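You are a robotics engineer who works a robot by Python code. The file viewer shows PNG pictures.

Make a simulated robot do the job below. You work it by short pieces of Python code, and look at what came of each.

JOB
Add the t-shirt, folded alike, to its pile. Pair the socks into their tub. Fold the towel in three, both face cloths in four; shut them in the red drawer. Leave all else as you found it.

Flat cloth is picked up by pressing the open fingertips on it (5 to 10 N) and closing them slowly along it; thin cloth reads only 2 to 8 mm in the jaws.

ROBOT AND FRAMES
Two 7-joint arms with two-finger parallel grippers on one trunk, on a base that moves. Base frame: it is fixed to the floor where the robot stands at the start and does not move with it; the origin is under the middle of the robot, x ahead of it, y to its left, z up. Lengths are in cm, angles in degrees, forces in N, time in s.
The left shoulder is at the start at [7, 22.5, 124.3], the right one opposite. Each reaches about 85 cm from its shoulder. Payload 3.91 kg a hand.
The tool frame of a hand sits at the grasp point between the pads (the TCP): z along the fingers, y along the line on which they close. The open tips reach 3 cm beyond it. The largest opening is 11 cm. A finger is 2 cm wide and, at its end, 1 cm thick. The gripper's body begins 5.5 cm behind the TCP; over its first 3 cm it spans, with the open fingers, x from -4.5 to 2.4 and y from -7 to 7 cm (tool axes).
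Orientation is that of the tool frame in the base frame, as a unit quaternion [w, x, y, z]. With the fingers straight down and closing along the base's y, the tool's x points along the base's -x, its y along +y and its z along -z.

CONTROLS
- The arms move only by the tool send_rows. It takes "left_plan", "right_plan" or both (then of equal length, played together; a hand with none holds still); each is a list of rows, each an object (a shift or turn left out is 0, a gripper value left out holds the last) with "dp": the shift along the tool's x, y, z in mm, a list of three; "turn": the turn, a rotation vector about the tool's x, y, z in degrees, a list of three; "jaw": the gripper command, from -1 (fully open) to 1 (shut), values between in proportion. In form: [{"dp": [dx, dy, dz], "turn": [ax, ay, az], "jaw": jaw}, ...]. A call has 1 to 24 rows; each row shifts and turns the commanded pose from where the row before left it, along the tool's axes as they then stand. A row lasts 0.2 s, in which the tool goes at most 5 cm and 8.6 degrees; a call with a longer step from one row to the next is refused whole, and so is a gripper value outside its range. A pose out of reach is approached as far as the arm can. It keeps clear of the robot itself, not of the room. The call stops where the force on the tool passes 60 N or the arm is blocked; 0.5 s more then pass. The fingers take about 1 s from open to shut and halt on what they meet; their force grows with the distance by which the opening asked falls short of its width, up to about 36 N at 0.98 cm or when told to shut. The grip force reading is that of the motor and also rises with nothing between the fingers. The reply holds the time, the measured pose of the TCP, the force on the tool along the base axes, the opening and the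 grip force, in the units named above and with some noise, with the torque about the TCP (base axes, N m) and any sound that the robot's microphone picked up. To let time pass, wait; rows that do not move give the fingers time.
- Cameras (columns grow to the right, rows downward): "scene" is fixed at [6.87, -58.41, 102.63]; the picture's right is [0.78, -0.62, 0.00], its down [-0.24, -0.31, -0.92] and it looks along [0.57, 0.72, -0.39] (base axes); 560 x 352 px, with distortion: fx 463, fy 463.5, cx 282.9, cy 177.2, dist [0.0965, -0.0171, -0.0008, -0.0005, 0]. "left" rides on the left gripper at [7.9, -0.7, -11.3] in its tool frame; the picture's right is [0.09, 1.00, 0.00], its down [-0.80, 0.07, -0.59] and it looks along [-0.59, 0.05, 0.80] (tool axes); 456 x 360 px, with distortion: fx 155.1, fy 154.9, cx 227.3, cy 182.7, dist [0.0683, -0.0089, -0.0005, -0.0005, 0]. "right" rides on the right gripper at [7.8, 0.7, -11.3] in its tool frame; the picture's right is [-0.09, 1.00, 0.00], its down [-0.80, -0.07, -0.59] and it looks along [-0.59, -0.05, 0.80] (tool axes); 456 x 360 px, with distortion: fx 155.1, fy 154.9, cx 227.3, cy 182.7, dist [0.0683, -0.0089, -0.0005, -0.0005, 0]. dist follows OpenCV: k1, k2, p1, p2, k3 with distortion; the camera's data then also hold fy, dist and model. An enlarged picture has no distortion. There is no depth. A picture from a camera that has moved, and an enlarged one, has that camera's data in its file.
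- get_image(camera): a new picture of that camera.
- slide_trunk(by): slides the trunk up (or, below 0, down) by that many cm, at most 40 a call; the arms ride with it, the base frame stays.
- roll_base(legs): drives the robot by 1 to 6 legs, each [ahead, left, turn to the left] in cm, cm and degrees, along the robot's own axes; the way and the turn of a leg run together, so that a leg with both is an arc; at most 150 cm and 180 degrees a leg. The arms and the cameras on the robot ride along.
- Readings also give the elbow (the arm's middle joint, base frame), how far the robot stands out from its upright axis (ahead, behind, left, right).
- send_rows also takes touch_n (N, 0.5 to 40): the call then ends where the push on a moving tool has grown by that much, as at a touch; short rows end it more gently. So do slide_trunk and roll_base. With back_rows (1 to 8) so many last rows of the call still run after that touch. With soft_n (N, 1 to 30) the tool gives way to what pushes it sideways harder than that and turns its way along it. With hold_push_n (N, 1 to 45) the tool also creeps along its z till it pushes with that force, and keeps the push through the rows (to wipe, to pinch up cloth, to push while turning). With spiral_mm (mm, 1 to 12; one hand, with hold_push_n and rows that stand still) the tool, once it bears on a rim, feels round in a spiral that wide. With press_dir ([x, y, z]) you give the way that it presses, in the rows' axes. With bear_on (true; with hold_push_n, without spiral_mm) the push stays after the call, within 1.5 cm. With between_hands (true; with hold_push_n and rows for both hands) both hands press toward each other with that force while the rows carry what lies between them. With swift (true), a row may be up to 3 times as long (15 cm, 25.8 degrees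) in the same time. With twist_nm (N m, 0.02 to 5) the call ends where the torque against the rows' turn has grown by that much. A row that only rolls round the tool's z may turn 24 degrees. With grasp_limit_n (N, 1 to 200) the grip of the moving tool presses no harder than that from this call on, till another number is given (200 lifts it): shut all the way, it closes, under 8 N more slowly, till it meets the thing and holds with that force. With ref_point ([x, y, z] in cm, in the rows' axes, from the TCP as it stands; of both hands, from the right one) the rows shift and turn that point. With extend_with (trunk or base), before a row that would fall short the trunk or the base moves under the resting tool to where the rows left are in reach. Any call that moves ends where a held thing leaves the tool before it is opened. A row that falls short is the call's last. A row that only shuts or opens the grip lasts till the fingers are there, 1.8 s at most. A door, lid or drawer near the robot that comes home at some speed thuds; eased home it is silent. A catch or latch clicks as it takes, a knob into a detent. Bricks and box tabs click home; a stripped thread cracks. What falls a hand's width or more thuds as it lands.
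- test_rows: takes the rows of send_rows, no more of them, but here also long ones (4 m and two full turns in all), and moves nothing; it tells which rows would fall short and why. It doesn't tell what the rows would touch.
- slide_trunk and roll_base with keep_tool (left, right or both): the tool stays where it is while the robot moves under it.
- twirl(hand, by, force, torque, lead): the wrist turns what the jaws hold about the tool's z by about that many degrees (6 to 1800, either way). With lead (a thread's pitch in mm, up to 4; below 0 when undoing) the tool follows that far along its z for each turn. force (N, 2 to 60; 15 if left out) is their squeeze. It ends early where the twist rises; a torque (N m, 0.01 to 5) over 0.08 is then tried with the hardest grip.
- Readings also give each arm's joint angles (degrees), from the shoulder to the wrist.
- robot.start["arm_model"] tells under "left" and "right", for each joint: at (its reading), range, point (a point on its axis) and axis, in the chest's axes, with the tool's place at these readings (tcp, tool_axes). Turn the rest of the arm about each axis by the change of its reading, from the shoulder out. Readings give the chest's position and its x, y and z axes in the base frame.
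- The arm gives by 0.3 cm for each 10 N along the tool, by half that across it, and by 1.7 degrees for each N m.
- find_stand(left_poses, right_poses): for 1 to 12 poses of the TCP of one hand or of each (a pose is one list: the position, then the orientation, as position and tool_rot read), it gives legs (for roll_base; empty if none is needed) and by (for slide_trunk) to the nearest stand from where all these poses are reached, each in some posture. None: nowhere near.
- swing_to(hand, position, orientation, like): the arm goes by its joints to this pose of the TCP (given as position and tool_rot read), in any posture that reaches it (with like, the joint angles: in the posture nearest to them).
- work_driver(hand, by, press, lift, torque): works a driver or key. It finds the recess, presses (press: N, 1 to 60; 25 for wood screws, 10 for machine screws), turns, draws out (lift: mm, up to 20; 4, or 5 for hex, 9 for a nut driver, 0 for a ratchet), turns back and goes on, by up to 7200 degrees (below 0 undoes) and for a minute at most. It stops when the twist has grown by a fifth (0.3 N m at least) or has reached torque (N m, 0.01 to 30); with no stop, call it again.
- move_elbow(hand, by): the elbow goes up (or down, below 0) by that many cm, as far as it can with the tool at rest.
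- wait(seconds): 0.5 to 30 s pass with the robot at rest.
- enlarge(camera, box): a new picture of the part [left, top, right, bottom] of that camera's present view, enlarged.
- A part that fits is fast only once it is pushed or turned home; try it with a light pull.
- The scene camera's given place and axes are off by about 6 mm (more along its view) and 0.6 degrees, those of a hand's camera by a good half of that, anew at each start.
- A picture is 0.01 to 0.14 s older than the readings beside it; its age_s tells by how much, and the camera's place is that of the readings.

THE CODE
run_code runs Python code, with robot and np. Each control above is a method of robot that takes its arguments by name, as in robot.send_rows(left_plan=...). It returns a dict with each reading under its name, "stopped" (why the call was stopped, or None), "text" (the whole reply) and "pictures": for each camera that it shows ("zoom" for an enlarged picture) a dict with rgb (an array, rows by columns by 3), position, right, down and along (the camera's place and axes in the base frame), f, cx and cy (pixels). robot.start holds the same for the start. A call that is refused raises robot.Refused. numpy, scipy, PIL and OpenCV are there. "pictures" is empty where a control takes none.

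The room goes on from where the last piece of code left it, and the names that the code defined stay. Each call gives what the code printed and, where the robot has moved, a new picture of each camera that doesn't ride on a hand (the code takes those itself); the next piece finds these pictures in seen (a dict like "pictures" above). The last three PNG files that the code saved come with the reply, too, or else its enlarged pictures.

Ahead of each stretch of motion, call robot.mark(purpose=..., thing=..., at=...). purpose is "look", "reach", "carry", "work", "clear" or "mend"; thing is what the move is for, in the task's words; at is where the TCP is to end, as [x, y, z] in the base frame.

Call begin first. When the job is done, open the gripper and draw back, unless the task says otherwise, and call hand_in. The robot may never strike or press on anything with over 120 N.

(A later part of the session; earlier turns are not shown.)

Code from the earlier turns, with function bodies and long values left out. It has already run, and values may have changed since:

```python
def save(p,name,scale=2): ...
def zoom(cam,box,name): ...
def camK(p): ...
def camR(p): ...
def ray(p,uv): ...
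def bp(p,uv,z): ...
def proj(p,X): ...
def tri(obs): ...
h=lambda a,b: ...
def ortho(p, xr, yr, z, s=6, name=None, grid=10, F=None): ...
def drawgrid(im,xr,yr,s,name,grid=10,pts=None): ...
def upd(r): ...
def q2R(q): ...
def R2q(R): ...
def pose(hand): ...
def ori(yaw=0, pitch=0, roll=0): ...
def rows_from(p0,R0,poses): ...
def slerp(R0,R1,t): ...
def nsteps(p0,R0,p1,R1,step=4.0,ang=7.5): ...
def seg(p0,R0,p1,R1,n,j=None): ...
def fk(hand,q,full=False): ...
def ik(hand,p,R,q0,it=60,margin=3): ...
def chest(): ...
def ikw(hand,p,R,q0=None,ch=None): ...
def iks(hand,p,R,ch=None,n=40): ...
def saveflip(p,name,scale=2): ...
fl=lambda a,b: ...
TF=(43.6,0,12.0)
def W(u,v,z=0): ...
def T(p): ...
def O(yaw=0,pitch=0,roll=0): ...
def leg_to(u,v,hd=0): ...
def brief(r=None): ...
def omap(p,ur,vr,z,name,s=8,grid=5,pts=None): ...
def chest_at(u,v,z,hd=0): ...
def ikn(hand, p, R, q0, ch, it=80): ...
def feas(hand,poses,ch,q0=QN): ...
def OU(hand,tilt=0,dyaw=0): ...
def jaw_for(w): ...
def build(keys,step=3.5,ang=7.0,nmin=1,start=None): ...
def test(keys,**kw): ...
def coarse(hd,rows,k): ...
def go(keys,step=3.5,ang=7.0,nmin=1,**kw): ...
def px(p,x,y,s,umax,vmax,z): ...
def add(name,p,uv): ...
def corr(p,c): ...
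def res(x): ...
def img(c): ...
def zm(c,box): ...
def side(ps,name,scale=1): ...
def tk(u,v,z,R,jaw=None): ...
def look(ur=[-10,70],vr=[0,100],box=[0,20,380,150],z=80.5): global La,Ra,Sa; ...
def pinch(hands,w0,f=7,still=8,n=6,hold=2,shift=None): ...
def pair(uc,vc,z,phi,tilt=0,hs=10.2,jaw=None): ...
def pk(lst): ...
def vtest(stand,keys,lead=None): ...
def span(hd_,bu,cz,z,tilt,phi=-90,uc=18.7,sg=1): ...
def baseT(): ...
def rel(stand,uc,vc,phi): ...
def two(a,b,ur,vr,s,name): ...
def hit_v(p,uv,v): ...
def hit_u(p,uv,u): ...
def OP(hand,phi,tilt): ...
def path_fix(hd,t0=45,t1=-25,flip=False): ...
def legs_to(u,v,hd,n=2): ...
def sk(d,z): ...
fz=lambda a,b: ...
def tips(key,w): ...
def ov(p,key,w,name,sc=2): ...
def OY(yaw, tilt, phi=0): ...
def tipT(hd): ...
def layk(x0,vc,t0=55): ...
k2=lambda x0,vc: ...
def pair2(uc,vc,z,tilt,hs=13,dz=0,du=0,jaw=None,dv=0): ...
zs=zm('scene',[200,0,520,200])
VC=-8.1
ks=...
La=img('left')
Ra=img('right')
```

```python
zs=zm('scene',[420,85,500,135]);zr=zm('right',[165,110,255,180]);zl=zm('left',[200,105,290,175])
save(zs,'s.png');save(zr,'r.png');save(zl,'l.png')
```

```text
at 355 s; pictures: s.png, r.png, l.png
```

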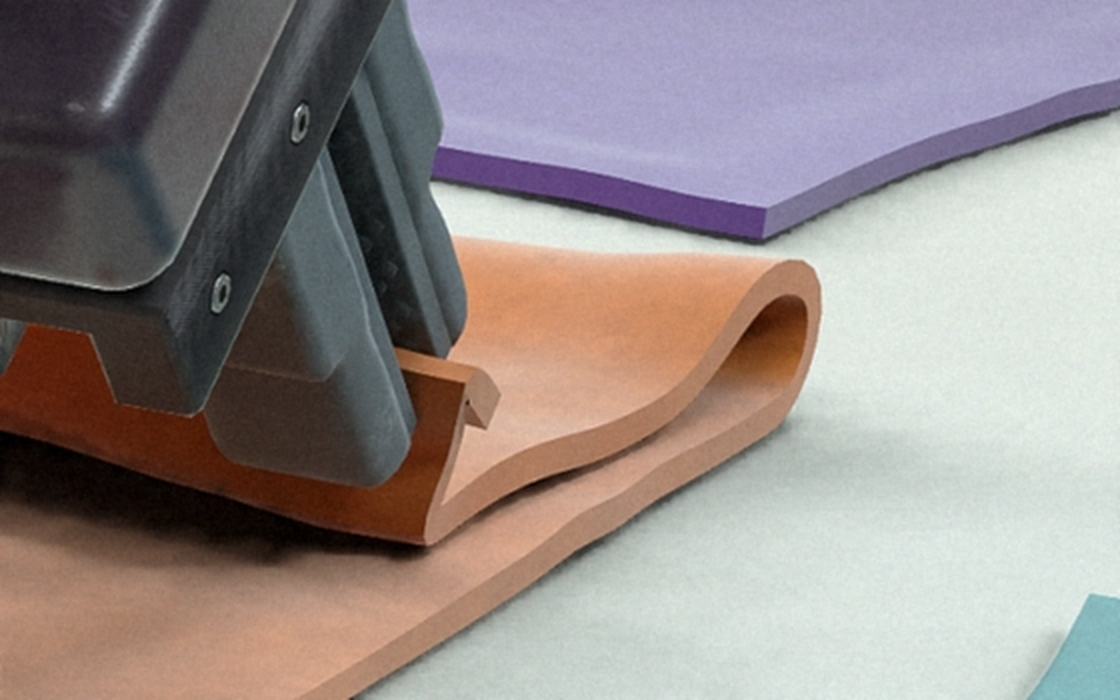

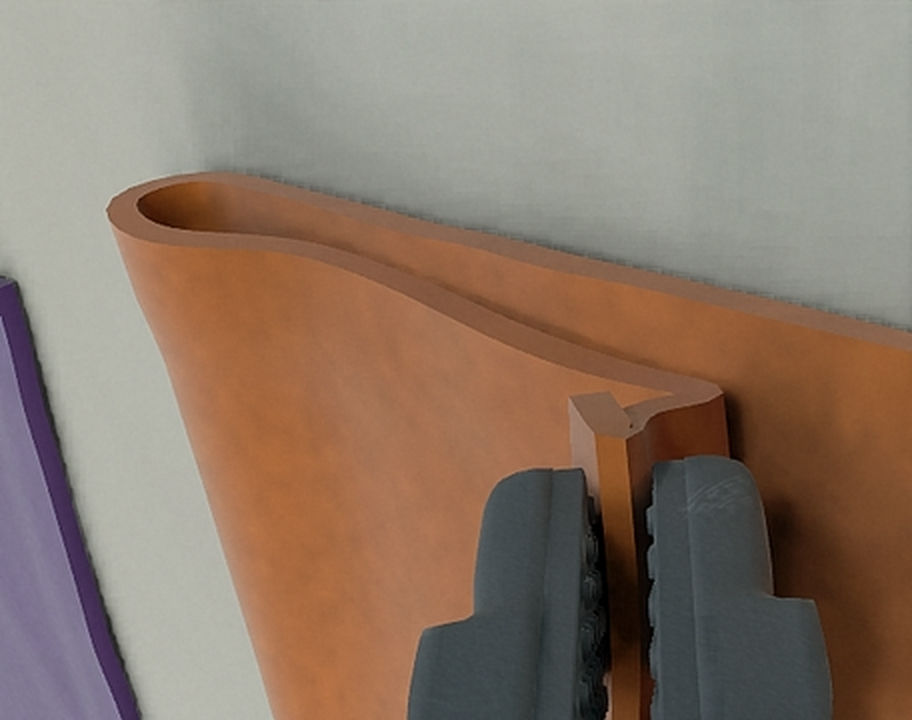

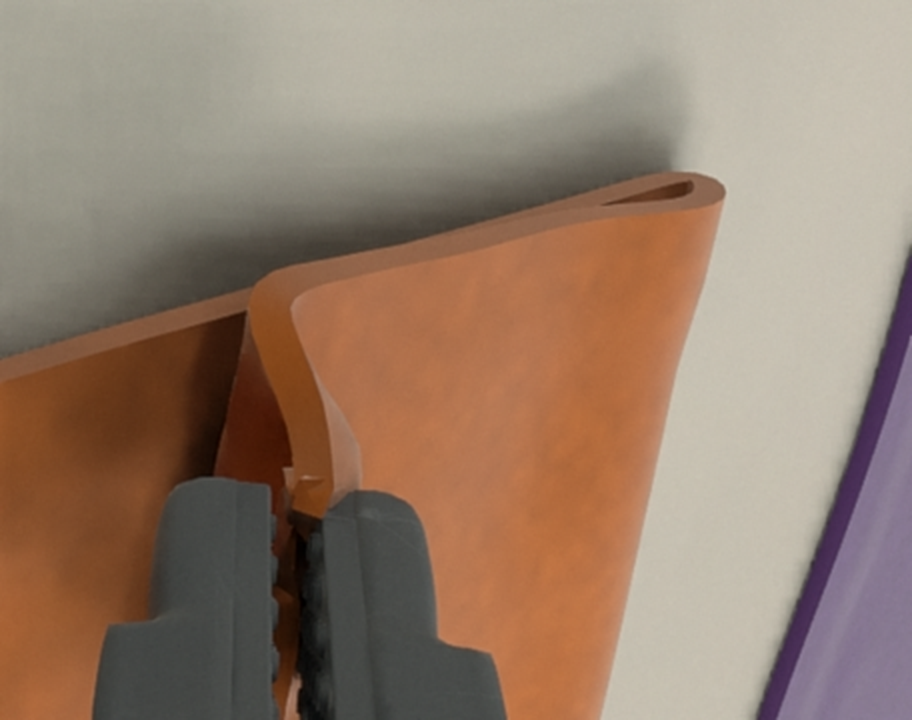

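```python
for n,a,b in(('fold',(818,285),(107,212)),('kink',(428,545),(722,392)),('top',(468,385),(628,432))):
    X,e=tri([(zs,h(*a)),(zr,h(*b))]);print(n,T(X),e)
zs2=zm('scene',[295,65,355,103]);save(zs2,'s.png')
print(T(bp(zl,h(724,192),81.3)),T(bp(zl,h(255,290),81.2)))
```

```text
fold [ 37.02 -22.66  81.4 ] [10.4, 9.0]
kink [ 24.96 -22.54  80.72] [9.8, 10.5]
top [ 24.18 -23.06  82.85] [7.1, 8.4]
[36.12  7.15 81.3 ] [27.18  7.43 81.2 ]
at 355 s; pictures: s.png
```

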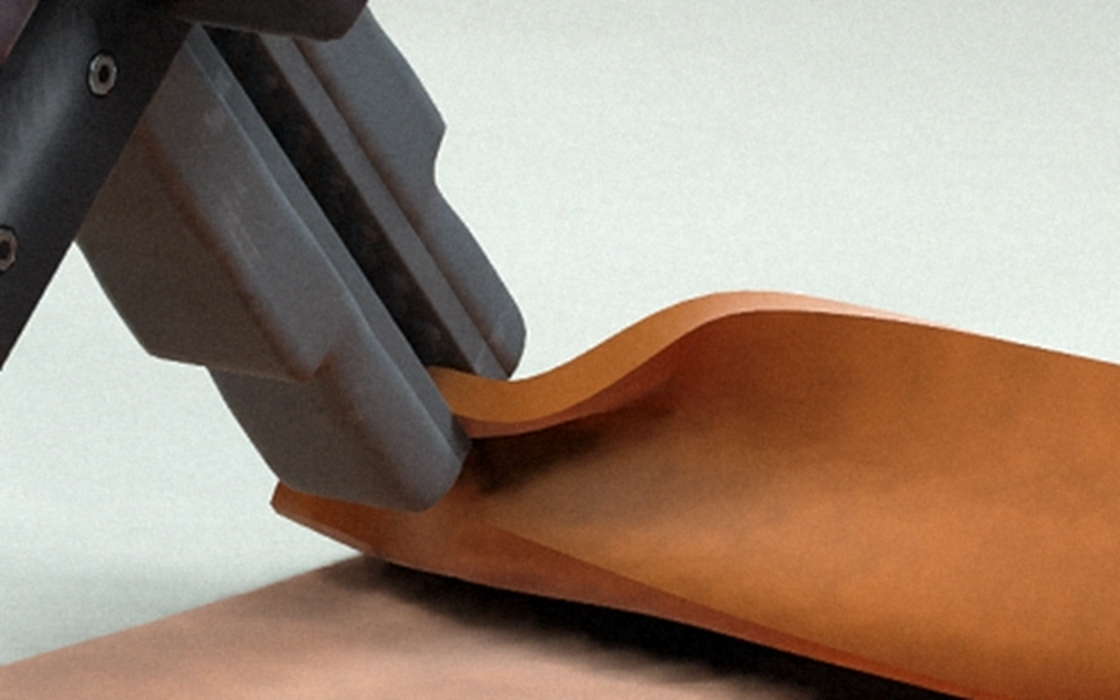

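```python
j2=jaw_for(2.2);j4=jaw_for(4.5)
robot.mark(purpose='work',thing='towel: lay the hem flat',at=list(W(*pair2(23.8,VC,82.3,45,13.1,0,.25)['left'][:3])))
go(pk([pair2(23.8,VC,82.3,45,13.1,0,.25)]),step=1.2)
robot.mark(purpose='clear',thing='towel',at=list(W(*pair2(21,VC,85.5,40,13.1)['left'][:3])))
go(pk([pair2(23.6,VC,82.8,45,13.1,0,.25,j2)]),nmin=3)
robot.mark(purpose='reach',thing='near corners of the towel',at=list(W(*pair2(7.7,-8.3,87,6,13.4)['left'][:3])))
go(pk([pair2(20.5,VC,85.5,42,13.1,0,.25,jaw_for(2.8)),pair2(13,-8.2,88,24,13.3,0,0,j4),pair2(7.7,-8.3,87,6,13.4,0,.1,j4)]),step=3,ang=7)
r=upd(robot.roll_base(legs=[leg_to(-19.5,-8.3,0)],keep_tool='both'));print(r['stopped']);brief()
La=img('left'); Ra=img('right');Sa=img('scene')
save(zm('scene',[230,20,510,195]),'s.png');side([La,Ra],'a.png',1.4)
two(ortho(La,[-3,42],[-30,15],80.5,14,F=TF),ortho(Ra,[-3,42],[-30,15],80.5,14,F=TF),[-3,42],[-30,15],14,'b.png')
```

```text
EXTRA ["left joints allow a turn about the tool's z of: [240.0, -270.0]", "right joints allow a turn about the tool's z of: [270.0, -240.0]"]
EXTRA ["left joints allow a turn about the tool's z of: [240.0, -270.0]", "right joints allow a turn about the tool's z of: [270.0, -240.0]"]
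EXTRA ["left joints allow a turn about the tool's z of: [250.0, -110.0]", "right joints allow a turn about the tool's z of: [110.0, -250.0]"]
None
t=364.4 stopped=None
 left T=[ 7.45  5.07 90.03] z=[ 0.1  0.  -1. ] y=[1.  0.  0.1] F=[ 1.17 -0.76  0.7 ] open=4.40 grip=0.0 j=[  81   40 -112  135  -75  -30   94]
 right T=[  7.02 -21.75  89.94] z=[ 0.1  -0.   -0.99] y=[-0.99  0.   -0.1 ] F=[ 0.44 -2.24  1.5 ] open=4.33 grip=0.1 j=[  82   40 -113  136  -75  -31   94]
 baseT=[-19.85  -8.27] hd=-0.1 chestz=127.9
at 364 s; pictures: scene, s.png, a.png, b.png
```

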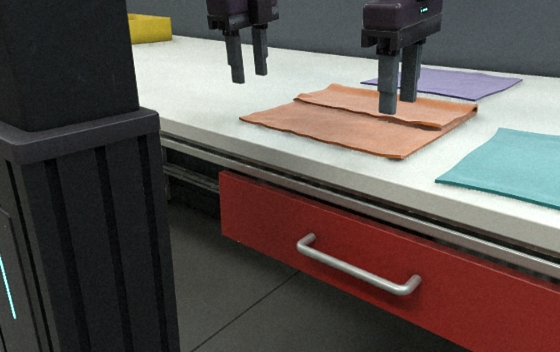

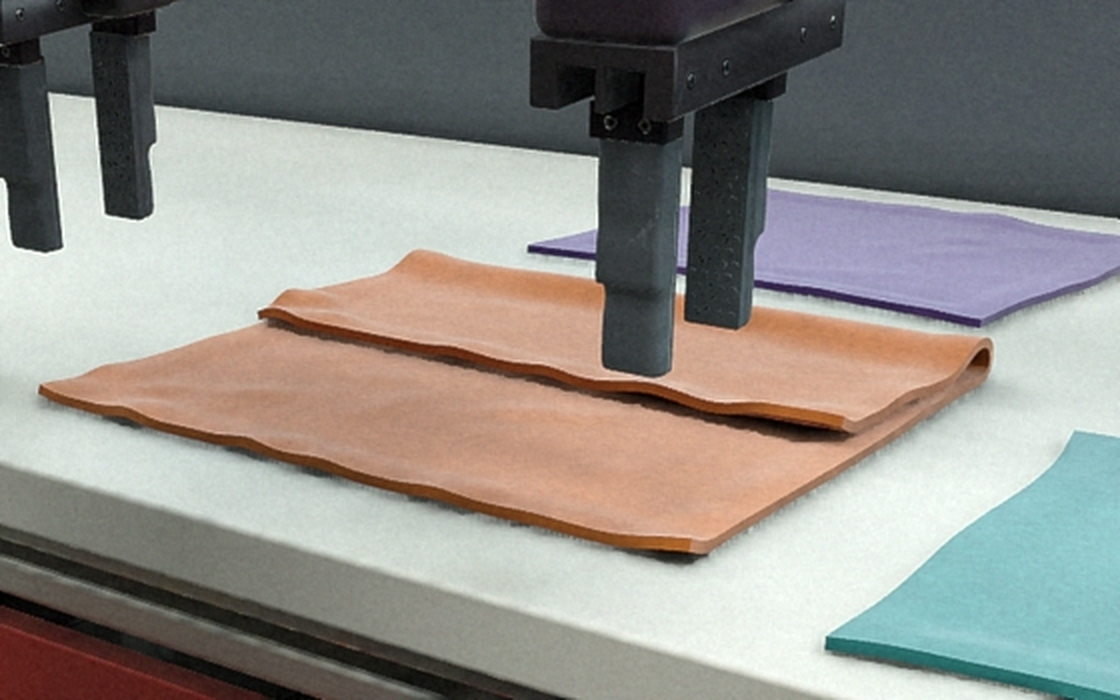

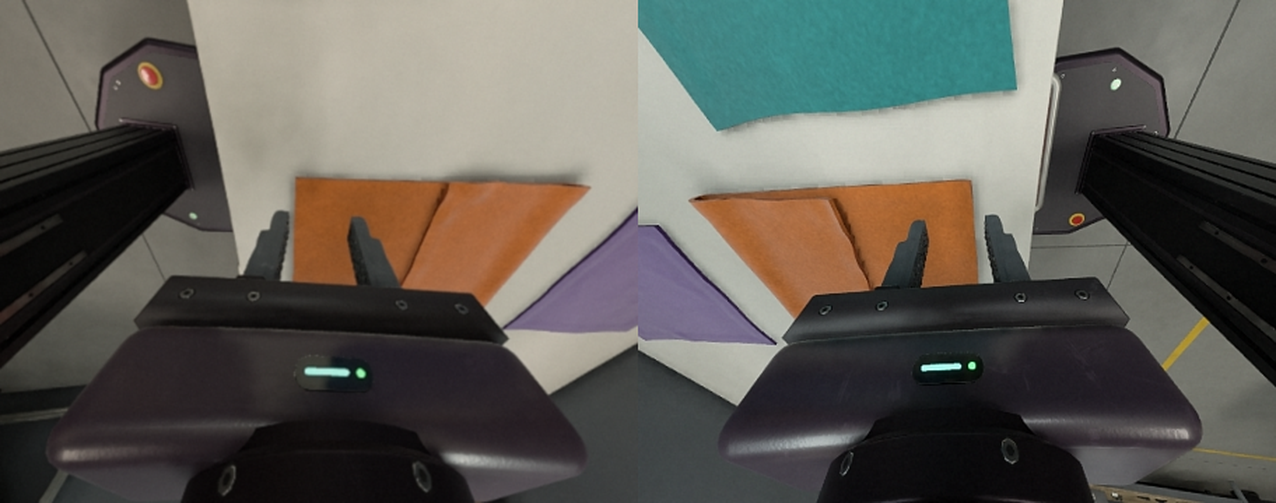

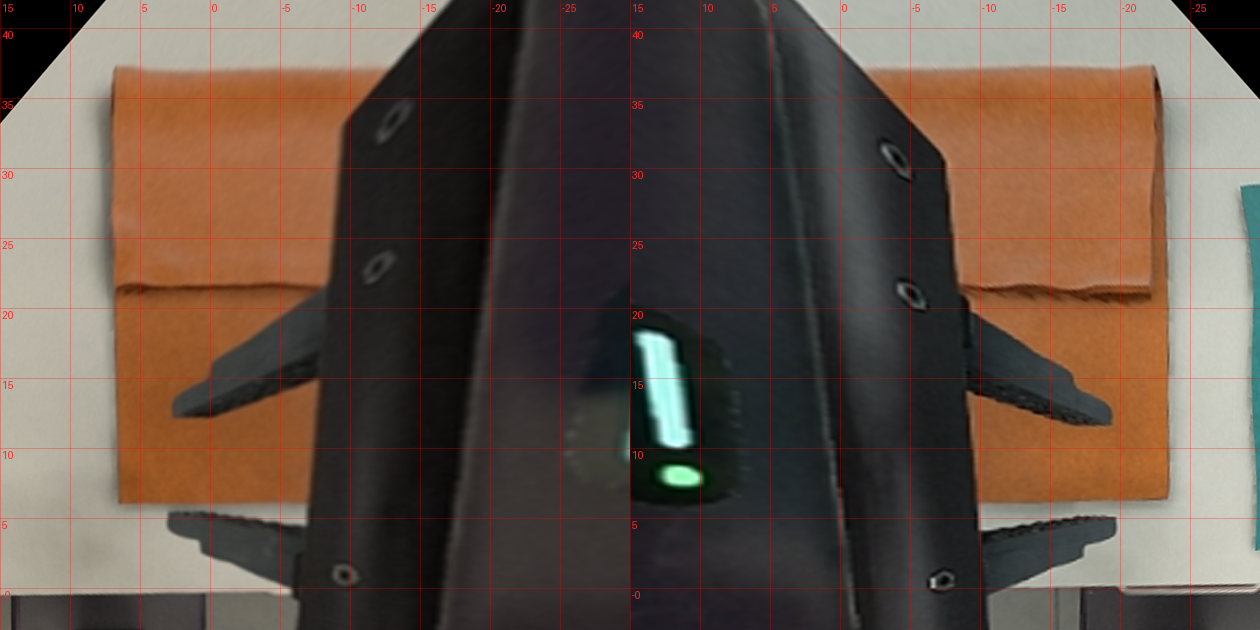

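```python
VC=-8.4
robot.mark(purpose='reach',thing='near corners of the towel',at=list(W(*pair2(7.5,VC,80.4,6,13.3)['left'][:3])))
go(pk([pair2(7.5,VC,80.9,6,13.3,0,-.1)]),step=1.6)
pinch(['left','right'],4.4,f=8,still=5,n=7,shift={'left':(2.0,0),'right':(2.0,0)})
print(tipT('left'),tipT('right'))
zl=zm('left',[170,110,290,220]);zr=zm('right',[170,110,290,220]);side([zl,zr],'a.png',1.4);save(zm('scene',[230,60,450,195]),'s.png')
```

```text
EXTRA ["left joints allow a turn about the tool's z of: [270.0, -90.0]", "right joints allow a turn about the tool's z of: [90.0, -270.0]"]
[]
t=369.2 stopped=None
 left T=[ 9.1   4.9  83.18] z=[ 0.1  -0.   -0.99] y=[0.99 0.   0.1 ] F=[-2.4   0.72  8.7 ] open=0.84 grip=6.5 j=[  74   39 -118  123  -62  -36   80]
 right T=[  9.28 -21.67  83.23] z=[ 0.11  0.   -0.99] y=[-0.99  0.   -0.11] F=[-3.83 -0.72  4.9 ] open=0.79 grip=5.9 j=[  74   40 -117  123  -62  -36   78]
 baseT=[-19.85  -8.27] hd=-0.1 chestz=128.0
[ 9.41  4.89 80.2 ] [  9.59 -21.66  80.25]
at 369 s; pictures: scene, a.png, s.png
```

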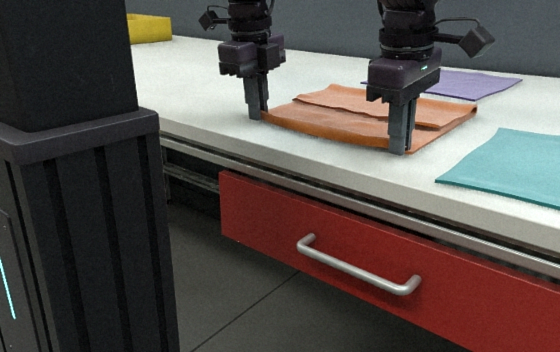

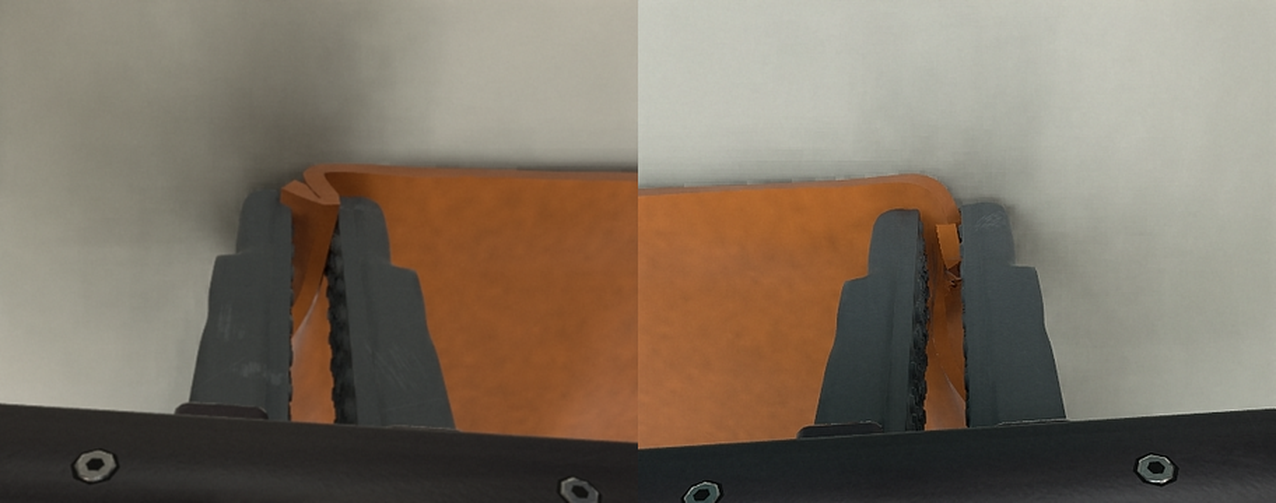

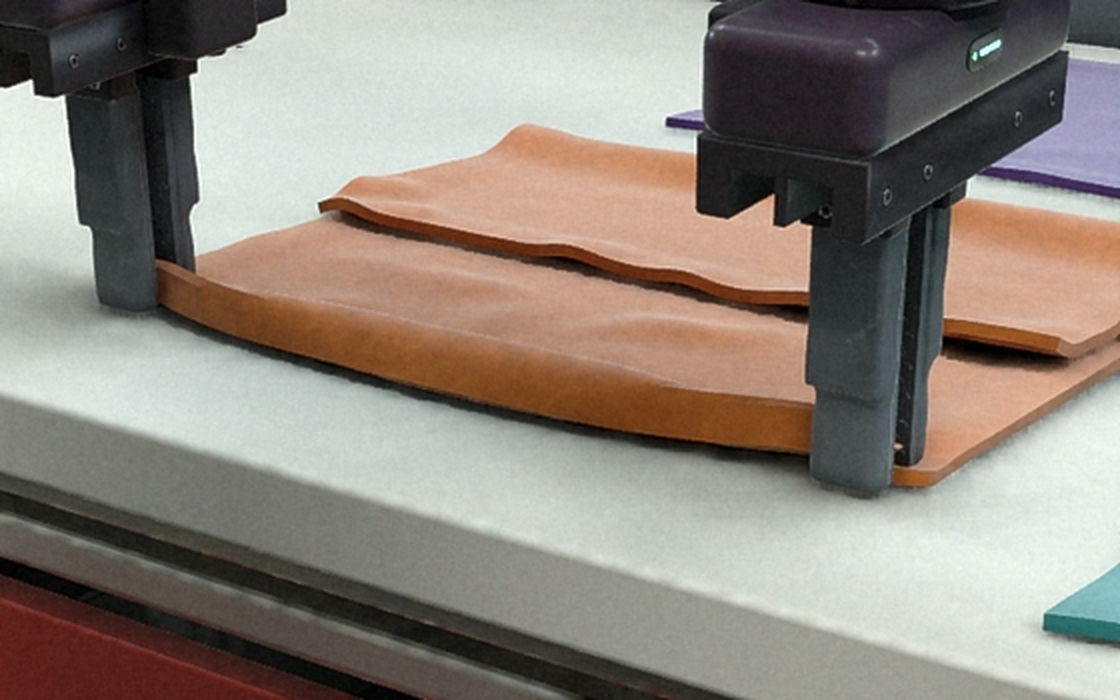

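```python
def f2(te): return pk([pair2(10.8,VC,83.6,5,13.35),pair2(14.8,VC,87.8,0,13.35),pair2(20,VC+.1,89.5,-6,13.35),pair2(25,VC+.15,87.8,-14,13.35),pair2(28.2,VC+.2,84.6,te+4,13.35),pair2(29.4,VC+.25,82.9,te,13.35)])
for te in(-32,-28,-24,-20):
    ks=f2(te)
    if 'every' in test(ks,step=2.2,ang=5): break
else: ks=None
if ks:
    robot.mark(purpose='work',thing='towel: fold the near third over',at=list(W(*ks['left'][-1][:3])))
    go(ks,step=2.2,ang=5);brief()
La=img('left'); Ra=img('right')
save(zm('scene',[280,40,510,170]),'s.png');side([La,Ra],'a.png',1.4)
two(ortho(La,[10,42],[-30,15],81,14,F=TF),ortho(Ra,[10,42],[-30,15],81,14,F=TF),[10,42],[-30,15],14,'b.png')
```

```text
14 rows: left hand would fall short: row 14 (row 14: joint 3 at its end (1 is at the shoulder); short by 0.9 cm and 1.0 degrees; another posture of the arm reaches the last pose; with extend_with the robot looks for a place from which the rows are in reach)
right hand would fall short: row 14 (row 14: joint 3 at its end (1 is at the shoulder); short by 0.9 cm and 2.0 degrees; another posture of the arm reaches the last pose; with extend_with the robot looks for a place from which the rows are in reach)
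13 rows: every row is in reach
EXTRA ["left joints allow a turn about the tool's z of: [220.0, -140.0]", "right joints allow a turn about the tool's z of: [140.0, -220.0]"]
t=372.9 stopped=None
 left T=[30.89  5.11 85.37] z=[-0.47  0.   -0.89] y=[ 0.89 -0.   -0.47] F=[ 1.19 -0.15  1.6 ] open=0.40 grip=36.1 j=[  83   -1 -135   39  -78   47   36]
 right T=[ 30.88 -21.52  85.17] z=[-0.47  0.   -0.88] y=[-0.88  0.    0.47] F=[-1.6  -0.78  0.3 ] open=0.42 grip=35.1 j=[  83   -1 -137   39  -76   49   38]
 baseT=[-19.85  -8.27] hd=-0.1 chestz=127.9
at 373 s; pictures: scene, s.png, a.png, b.png
```

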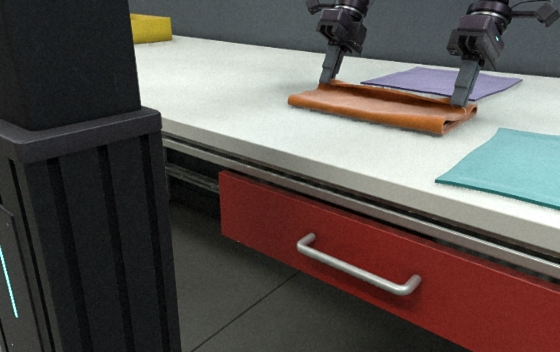

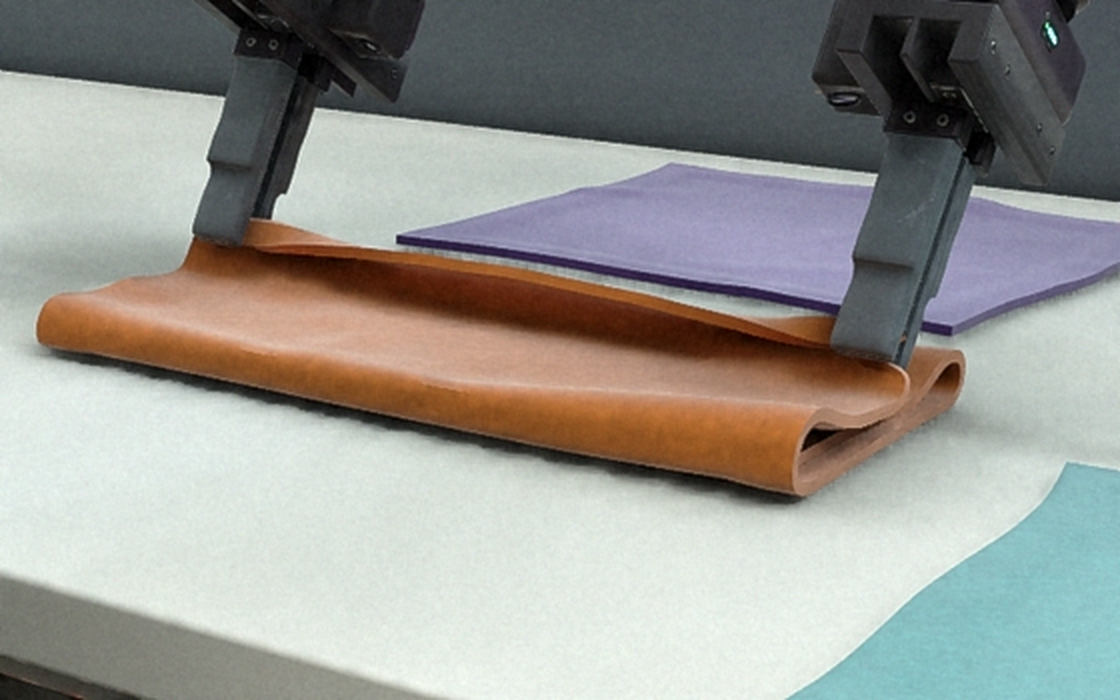

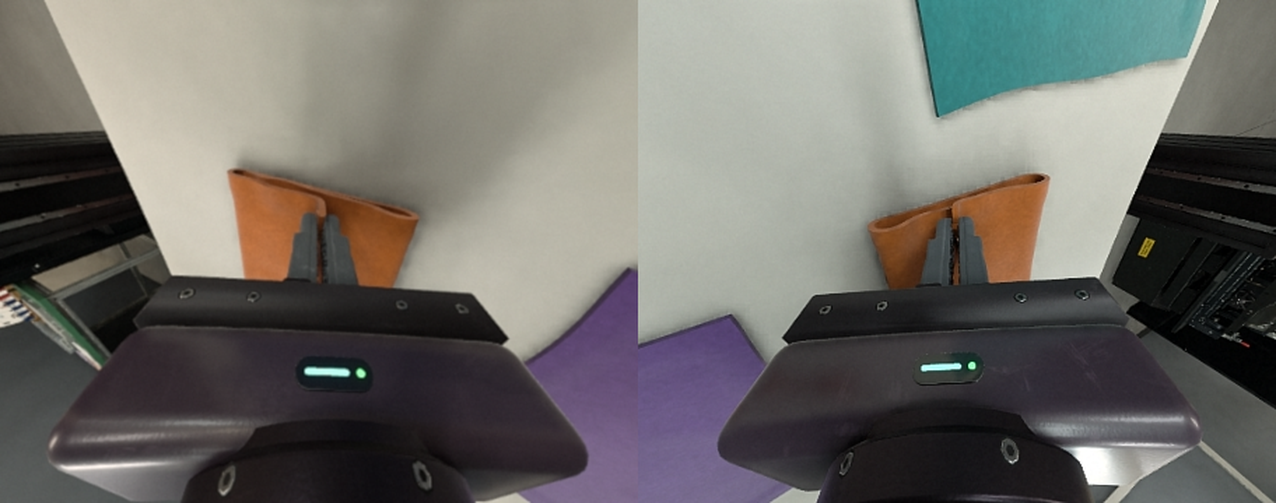

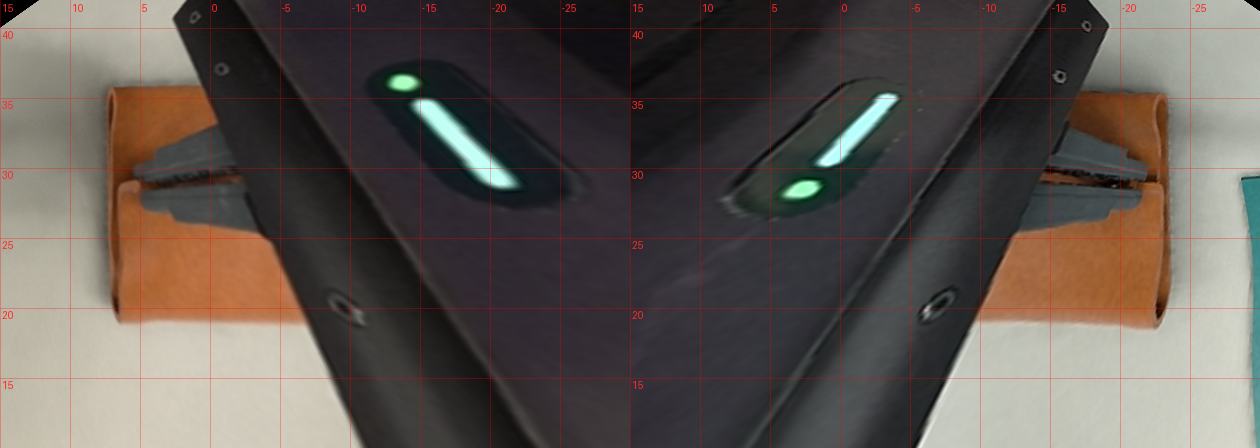

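```python
vc=VC+.25
k1=pk([pair2(31.6,vc,82.7,-22,13.35)])
k2=pk([pair2(31.6,vc,82.7,-22,13.35),pair2(31.8,vc,83.2,-21,13.35,jaw=jaw_for(2.0)),pair2(34.5,vc,84.6,-10,13.2,jaw=jaw_for(2.6)),pair2(40,-7.5,88,6,12.4,jaw=jaw_for(4.0)),pair2(44,-6.8,88,10,11.6,jaw=jaw_for(4.4))])
if 'every' in test(k2,step=1.5,ang=5):
    robot.mark(purpose='work',thing='towel: lay the hem flat',at=list(W(*k1['left'][-1][:3])))
    go(k1,step=1.0,ang=4)
    robot.mark(purpose='clear',thing='towel',at=list(W(*k2['left'][2][:3])))
    go({hd:k2[hd][1:2] for hd in k2},nmin=3)
    robot.mark(purpose='reach',thing='near corners of the purple face cloth',at=list(W(*k2['left'][-1][:3])))
    go({hd:k2[hd][2:] for hd in k2},step=2.2,ang=6);brief()
La=img('left'); Ra=img('right')
save(zm('scene',[280,40,540,170]),'s.png');side([La,Ra],'a.png',1.4)
two(ortho(La,[15,75],[-27,13],80.5,13,F=TF),ortho(Ra,[15,75],[-27,13],80.5,13,F=TF),[15,75],[-27,13],13,'b.png')
```

```text
11 rows: every row is in reach
EXTRA ["left joints allow a turn about the tool's z of: [230.0, -140.0]", "right joints allow a turn about the tool's z of: [140.0, -230.0]"]
EXTRA ["left joints allow a turn about the tool's z of: [230.0, -140.0]", "right joints allow a turn about the tool's z of: [140.0, -230.0]"]
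EXTRA ["left joints allow a turn about the tool's z of: [240.0, -140.0]", "right joints allow a turn about the tool's z of: [140.0, -240.0]"]
t=378.3 stopped=None
 left T=[43.57  4.82 90.95] z=[ 0.17  0.   -0.98] y=[0.98 0.   0.17] F=[-0.49  0.1   1.5 ] open=4.38 grip=0.0 j=[  93   14 -121   61  -58    8   51]
 right T=[ 43.29 -18.32  90.99] z=[ 0.18  0.   -0.98] y=[-0.98 -0.   -0.18] F=[-0.34 -0.64  0.4 ] open=4.38 grip=0.1 j=[  92   11 -120   61  -58    8   53]
 baseT=[-19.85  -8.27] hd=-0.1 chestz=128.1
at 378 s; pictures: scene, s.png, a.png, b.png
```

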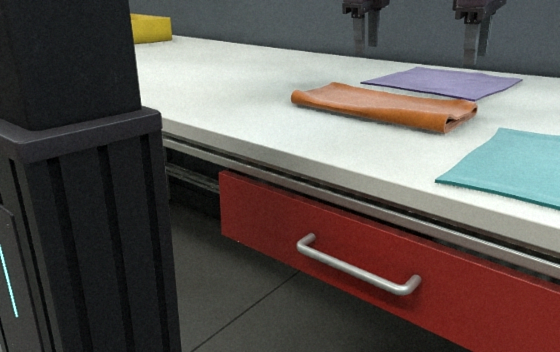

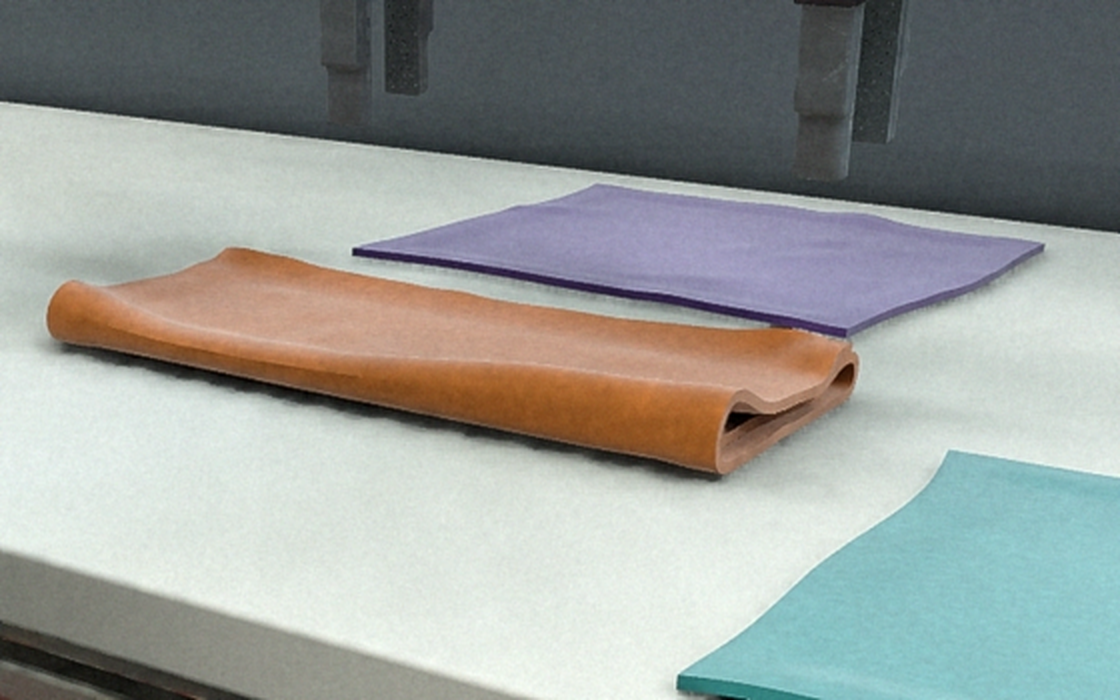

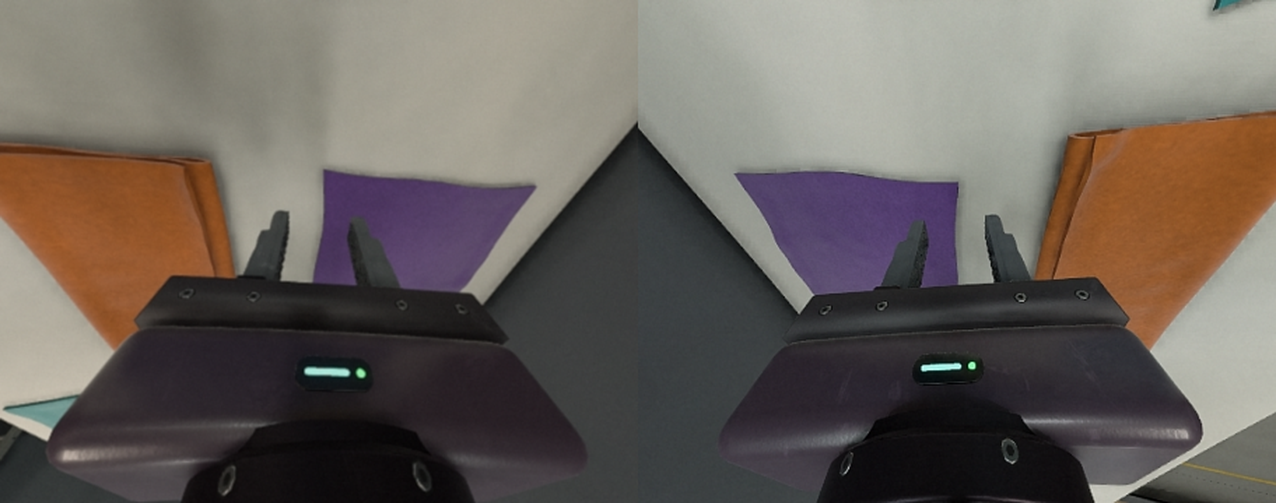

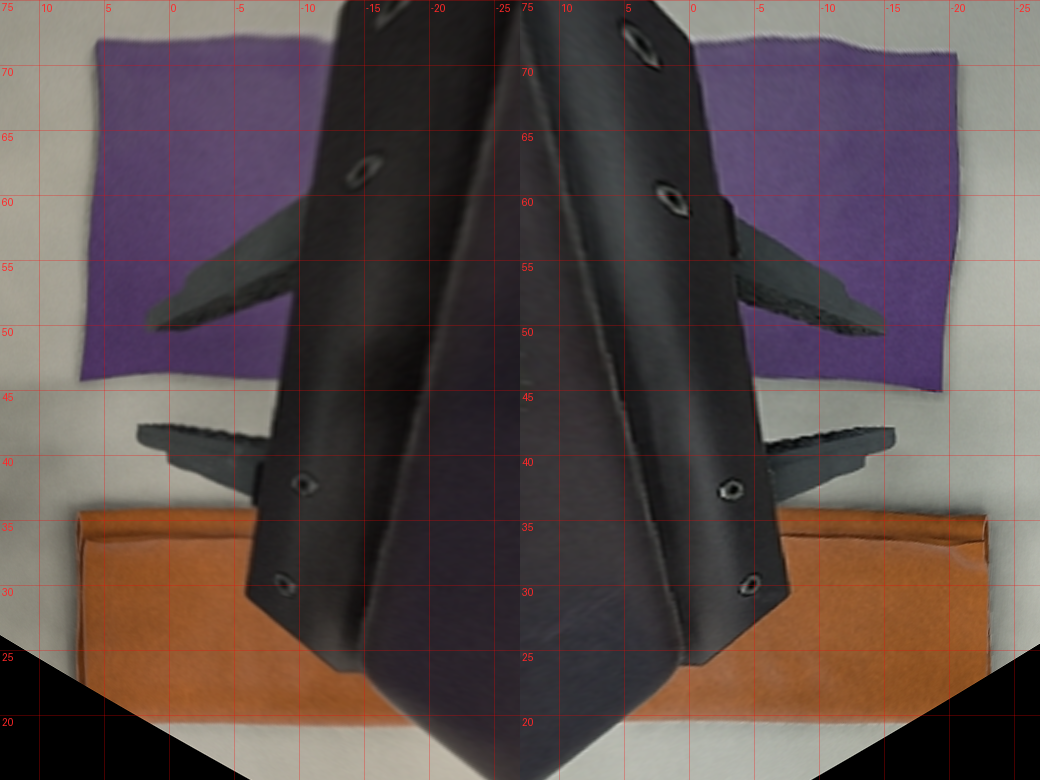

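```python
g=pk([pair2(46.9,-6.4,80.2,6,11.3,0,.4),pair2(48.9,-6.4,80.2,6,11.3,0,.4),pair2(50,-6.4,95,20,11.3),pair2(46,-6.4,109,35,11.3)])
for cz in (128,124,121,118): print('grasp',cz,vtest((-19.85,-8.27,0,cz),g))
for bu in(-16,-13): print('grasp base',bu,vtest((bu,-8.27,0,128),g))
x1=17
def lb(x1,vc): return pk([pair2(x1,vc,109,35,11.3),pair2(x1-2,vc,103,35,11.3),pair2(x1-12,vc,94.5,25,11.3),pair2(x1-18.5,vc,88,10,11.3),pair2(x1-13,vc,88.5,-5,11.3),pair2(x1-7,vc,86,-20,11.3),pair2(x1-1.5,vc,82.3,-30,11.3)])
for bu in(-26,-29,-32,-35):
    for cz in(128,124,121): print(bu,cz,vtest((bu,-8,0,cz),lb(17,-8)))
```

```text
grasp 128 left [1] (joint 3 at its end (1 is at the shoulder); sh); right [1] (joint 3 at its end (1 is at the shoulder); sh)
grasp 124 left [1] (joint 3 at its end (1 is at the shoulder); sh); right [1] (joint 3 at its end (1 is at the shoulder); sh)
grasp 121 ok
grasp 118 ok
grasp base -16 ok
grasp base -13 ok
-26 128 left [2] (joint 4, 5 at its end (1 is at the shoulder);); right [2, 3] (joint 4, 5 at its end (1 is at the shoulder);)
-26 124 left [2, 3] (joint 4, 5 at its end (1 is at the shoulder);); right [2, 3] (joint 4, 5 at its end (1 is at the shoulder);)
-26 121 left [2, 3, 4] (joint 4, 5 at its end (1 is at the shoulder);); right [2, 3, 4] (joint 4, 5 at its end (1 is at the shoulder);)
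-29 128 ok
-29 124 left [2] (joint 4, 5 at its end (1 is at the shoulder);); right [2, 3] (joint 4, 5 at its end (1 is at the shoulder);)
-29 121 left [2, 3] (joint 4, 5 at its end (1 is at the shoulder);); right [2, 3] (joint 4, 5 at its end (1 is at the shoulder);)
-32 128 ok
-32 124 ok
-32 121 ok
-35 128 left [6] (joint 3 at its end (1 is at the shoulder); sh); right [6] (joint 3 at its end (1 is at the shoulder); sh)
-35 124 left [6] (joint 3 at its end (1 is at the shoulder); sh); right [6] (joint 3 at its end (1 is at the shoulder); sh)
-35 121 ok
at 378 s; pictures: scene
```

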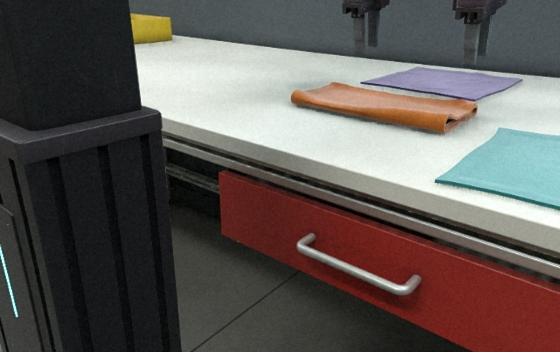

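```python
kg=pk([pair2(46.9,-6.4,80.9,6,11.3,0,.4)])
robot.mark(purpose='reach',thing='near corners of the purple face cloth',at=list(W(*kg['left'][0][:3])))
r=upd(robot.roll_base(legs=[leg_to(-15,-7.5,0)]));print(r['stopped']);brief()
if 'every' in test(pk([pair2(46.9,-6.4,80.2,6,11.3,0,.4),pair2(48.9,-6.4,80.2,6,11.3,0,.4)])):
    go(pk([pair2(46.9,-6.4,83.5,6,11.3,0,.4),pair2(46.9,-6.4,80.9,6,11.3,0,.4)]),step=1.7)
    zl=zm('left',[140,100,320,230]);zr=zm('right',[140,100,320,230]);side([zl,zr],'b.png',1.4)
    pinch(['left','right'],4.4,f=8,still=5,n=7,shift={'left':(2.0,0),'right':(2.0,0)})
    print(tipT('left'),tipT('right'))
zl=zm('left',[170,110,290,220]);zr=zm('right',[170,110,290,220]);side([zl,zr],'a.png',1.4);save(zm('scene',[350,40,530,130]),'s.png')
```

```text
None
t=380.0 stopped=None
 left T=[48.41  5.78 90.91] z=[ 0.17  0.   -0.98] y=[0.98 0.01 0.17] F=[0.34 0.13 0.4 ] open=4.38 grip=0.1 j=[  93   15 -121   62  -58    8   51]
 right T=[ 48.19 -17.38  91.  ] z=[ 0.18  0.   -0.98] y=[-0.98 -0.01 -0.18] F=[-0.27 -1.27  0.4 ] open=4.38 grip=0.1 j=[  92   11 -120   61  -58    8   53]
 baseT=[-14.6   -7.51] hd=0.2 chestz=128.1
4 rows: every row is in reach
EXTRA ["left joints allow a turn about the tool's z of: [240.0, -290.0]", "right joints allow a turn about the tool's z of: [280.0, -240.0]"]
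[]
t=385.4 stopped=None
 left T=[49.02  4.85 83.21] z=[ 0.11 -0.   -0.99] y=[0.99 0.   0.11] F=[-2.88 -1.53  7.1 ] open=0.77 grip=3.0 j=[  80    2 -125   36  -55   17   44]
 right T=[ 48.44 -17.56  83.24] z=[ 0.11  0.   -0.99] y=[-0.99 -0.   -0.11] F=[-4.5  -0.48  9.4 ] open=0.84 grip=4.7 j=[  81    2 -124   38  -55   15   46]
 baseT=[-14.61  -7.51] hd=0.2 chestz=128.1
[49.34  4.85 80.23] [ 48.76 -17.56  80.26]
at 385 s; pictures: scene, b.png, a.png, s.png
```

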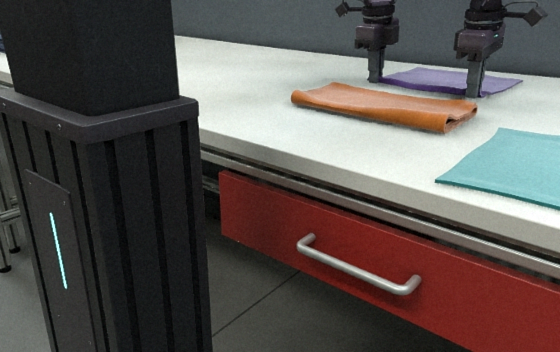

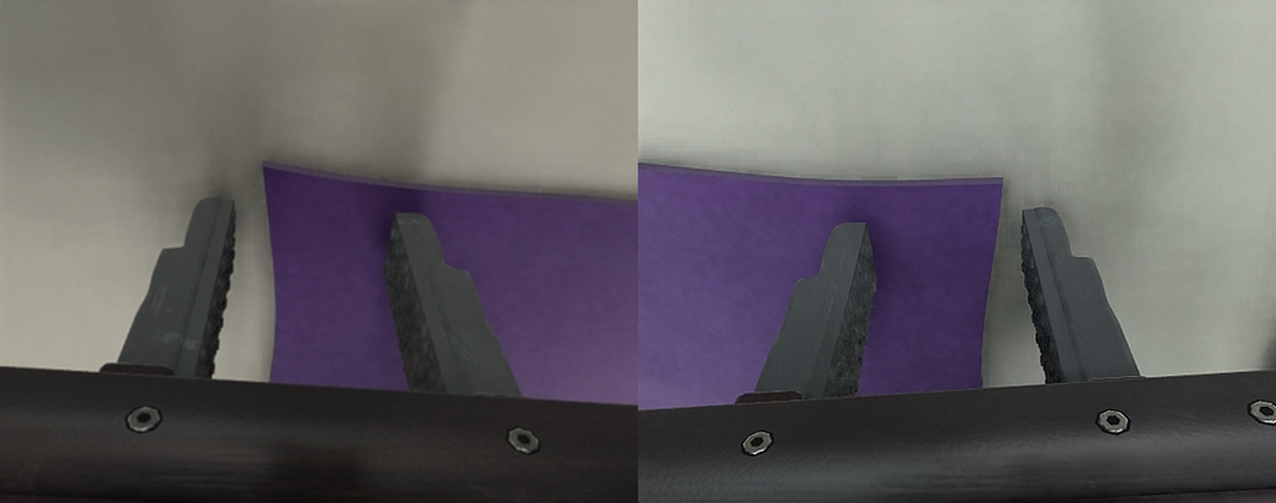

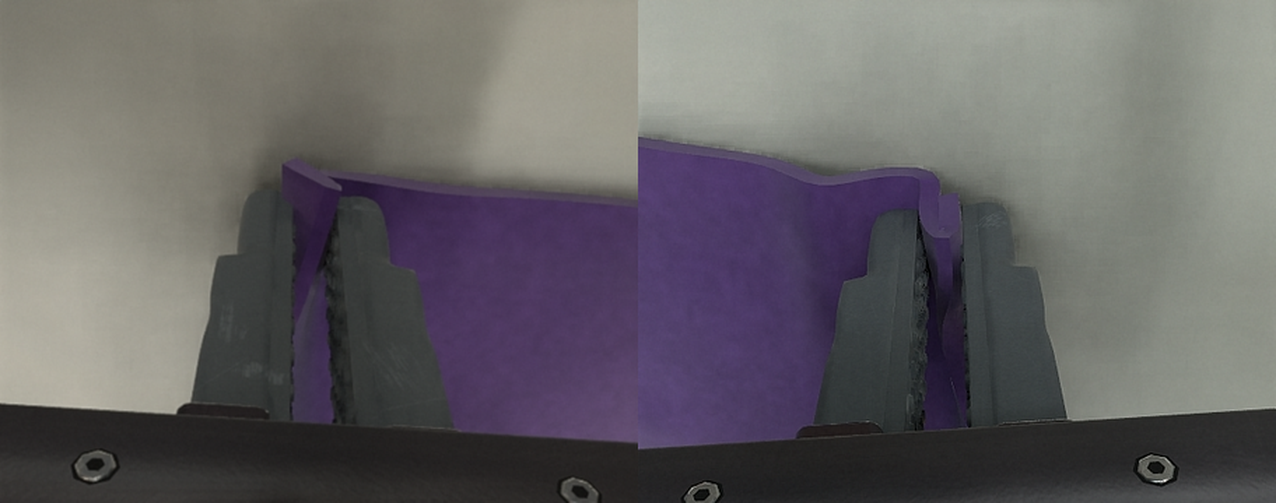

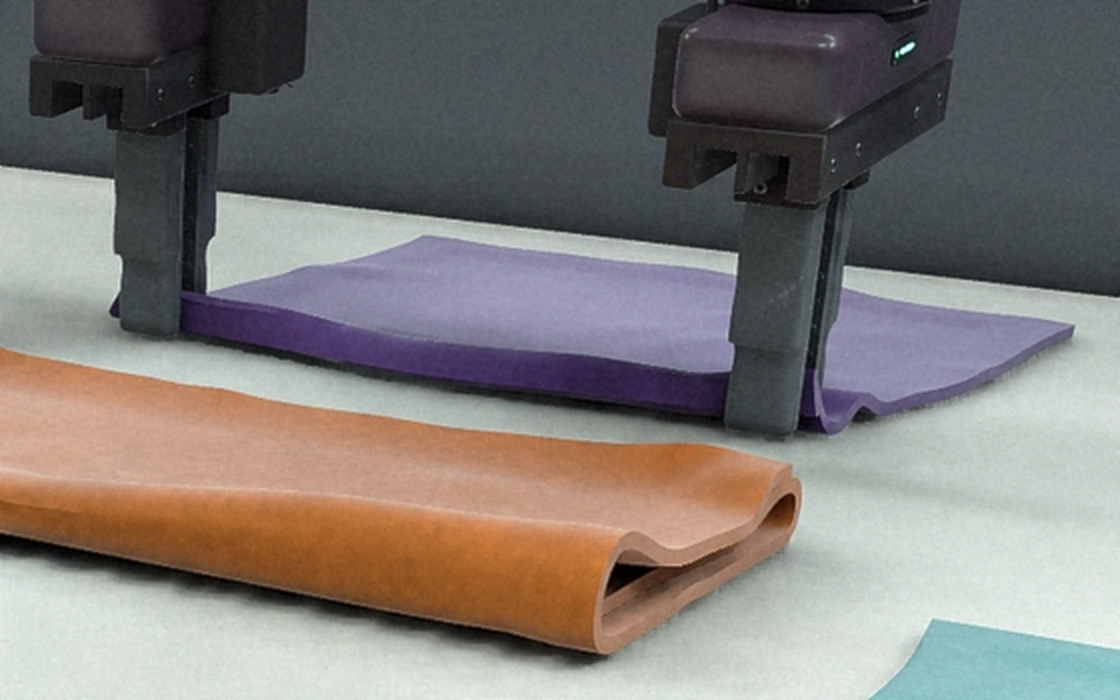

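```python
robot.mark(purpose='carry',thing='purple face cloth to the front of the table',at=list(W(*pair2(16.5,-8,105,35,11.2)['left'][:3])))
ks=pk([pair2(49.5,-6.4,84,8,11.2,0,.25),pair2(51,-6.5,95,20,11.2,0,.1),pair2(49,-6.7,104,30,11.2),pair2(40,-7.2,109.5,35,11.2)])
if 'every' in test(ks,step=2.6,ang=6):
    r=go(ks,step=2.6,ang=6);brief()
    if not r['stopped']:
        r=upd(robot.roll_base(legs=[leg_to(-30.5,-8,0)]));print(r['stopped']);brief()
        go(pk([pair2(18.5,-8,109,35,11.2),pair2(16.8,-8,106,35,11.2)]),step=1.6);brief()
La=img('left'); Ra=img('right');Sa=img('scene');save(La,'l.png');save(Ra,'r.png');zs=zm('scene',[240,0,520,175]);save(zs,'s.png')
```

```text
14 rows: every row is in reach
EXTRA ["left joints allow a turn about the tool's z of: [260.0, -90.0]", "right joints allow a turn about the tool's z of: [90.0, -260.0]"]
t=389.3 stopped=None
 left T=[ 38.21   3.86 111.7 ] z=[ 0.57  0.   -0.82] y=[ 0.82 -0.    0.57] F=[ 0.84 -0.38  1.  ] open=0.42 grip=35.3 j=[ 117   35 -108  116  -72  -15   79]
 right T=[ 38.21 -18.39 111.57] z=[ 0.57 -0.   -0.82] y=[-0.82 -0.   -0.57] F=[ 1.5  -0.63 -0.7 ] open=0.42 grip=33.6 j=[ 118   35 -109  116  -72  -15   79]
 baseT=[-14.61  -7.51] hd=0.2 chestz=128.1
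None
t=391.5 stopped=None
 left T=[ 22.19   3.22 111.79] z=[ 0.57 -0.   -0.82] y=[ 0.82 -0.01  0.57] F=[-0.8   0.58  1.7 ] open=0.42 grip=35.9 j=[ 117   35 -108  116  -72  -15   79]
 right T=[ 22.14 -19.06 111.63] z=[ 0.57 -0.01 -0.82] y=[-0.82 -0.   -0.57] F=[-0.97  0.72 -0.6 ] open=0.42 grip=33.8 j=[ 118   35 -109  116  -72  -15   79]
 baseT=[-30.76  -7.51] hd=0.1 chestz=128.1
EXTRA ["left joints allow a turn about the tool's z of: [270.0, -80.0]", "right joints allow a turn about the tool's z of: [80.0, -270.0]"]
t=393.8 stopped=None
 left T=[ 15.34   3.29 108.31] z=[ 0.57 -0.   -0.82] y=[ 0.82 -0.01  0.57] F=[ 0.62 -0.44  2.8 ] open=0.42 grip=34.9 j=[ 122   34 -116  130  -70  -19   93]
 right T=[ 15.39 -19.18 108.36] z=[ 0.57  0.   -0.82] y=[-0.82  0.   -0.57] F=[-0.17  0.14 -0.3 ] open=0.42 grip=33.6 j=[ 123   34 -117  130  -69  -19   93]
 baseT=[-30.75  -7.5 ] hd=0.1 chestz=128.0
at 395 s; pictures: scene, l.png, r.png, s.png
```

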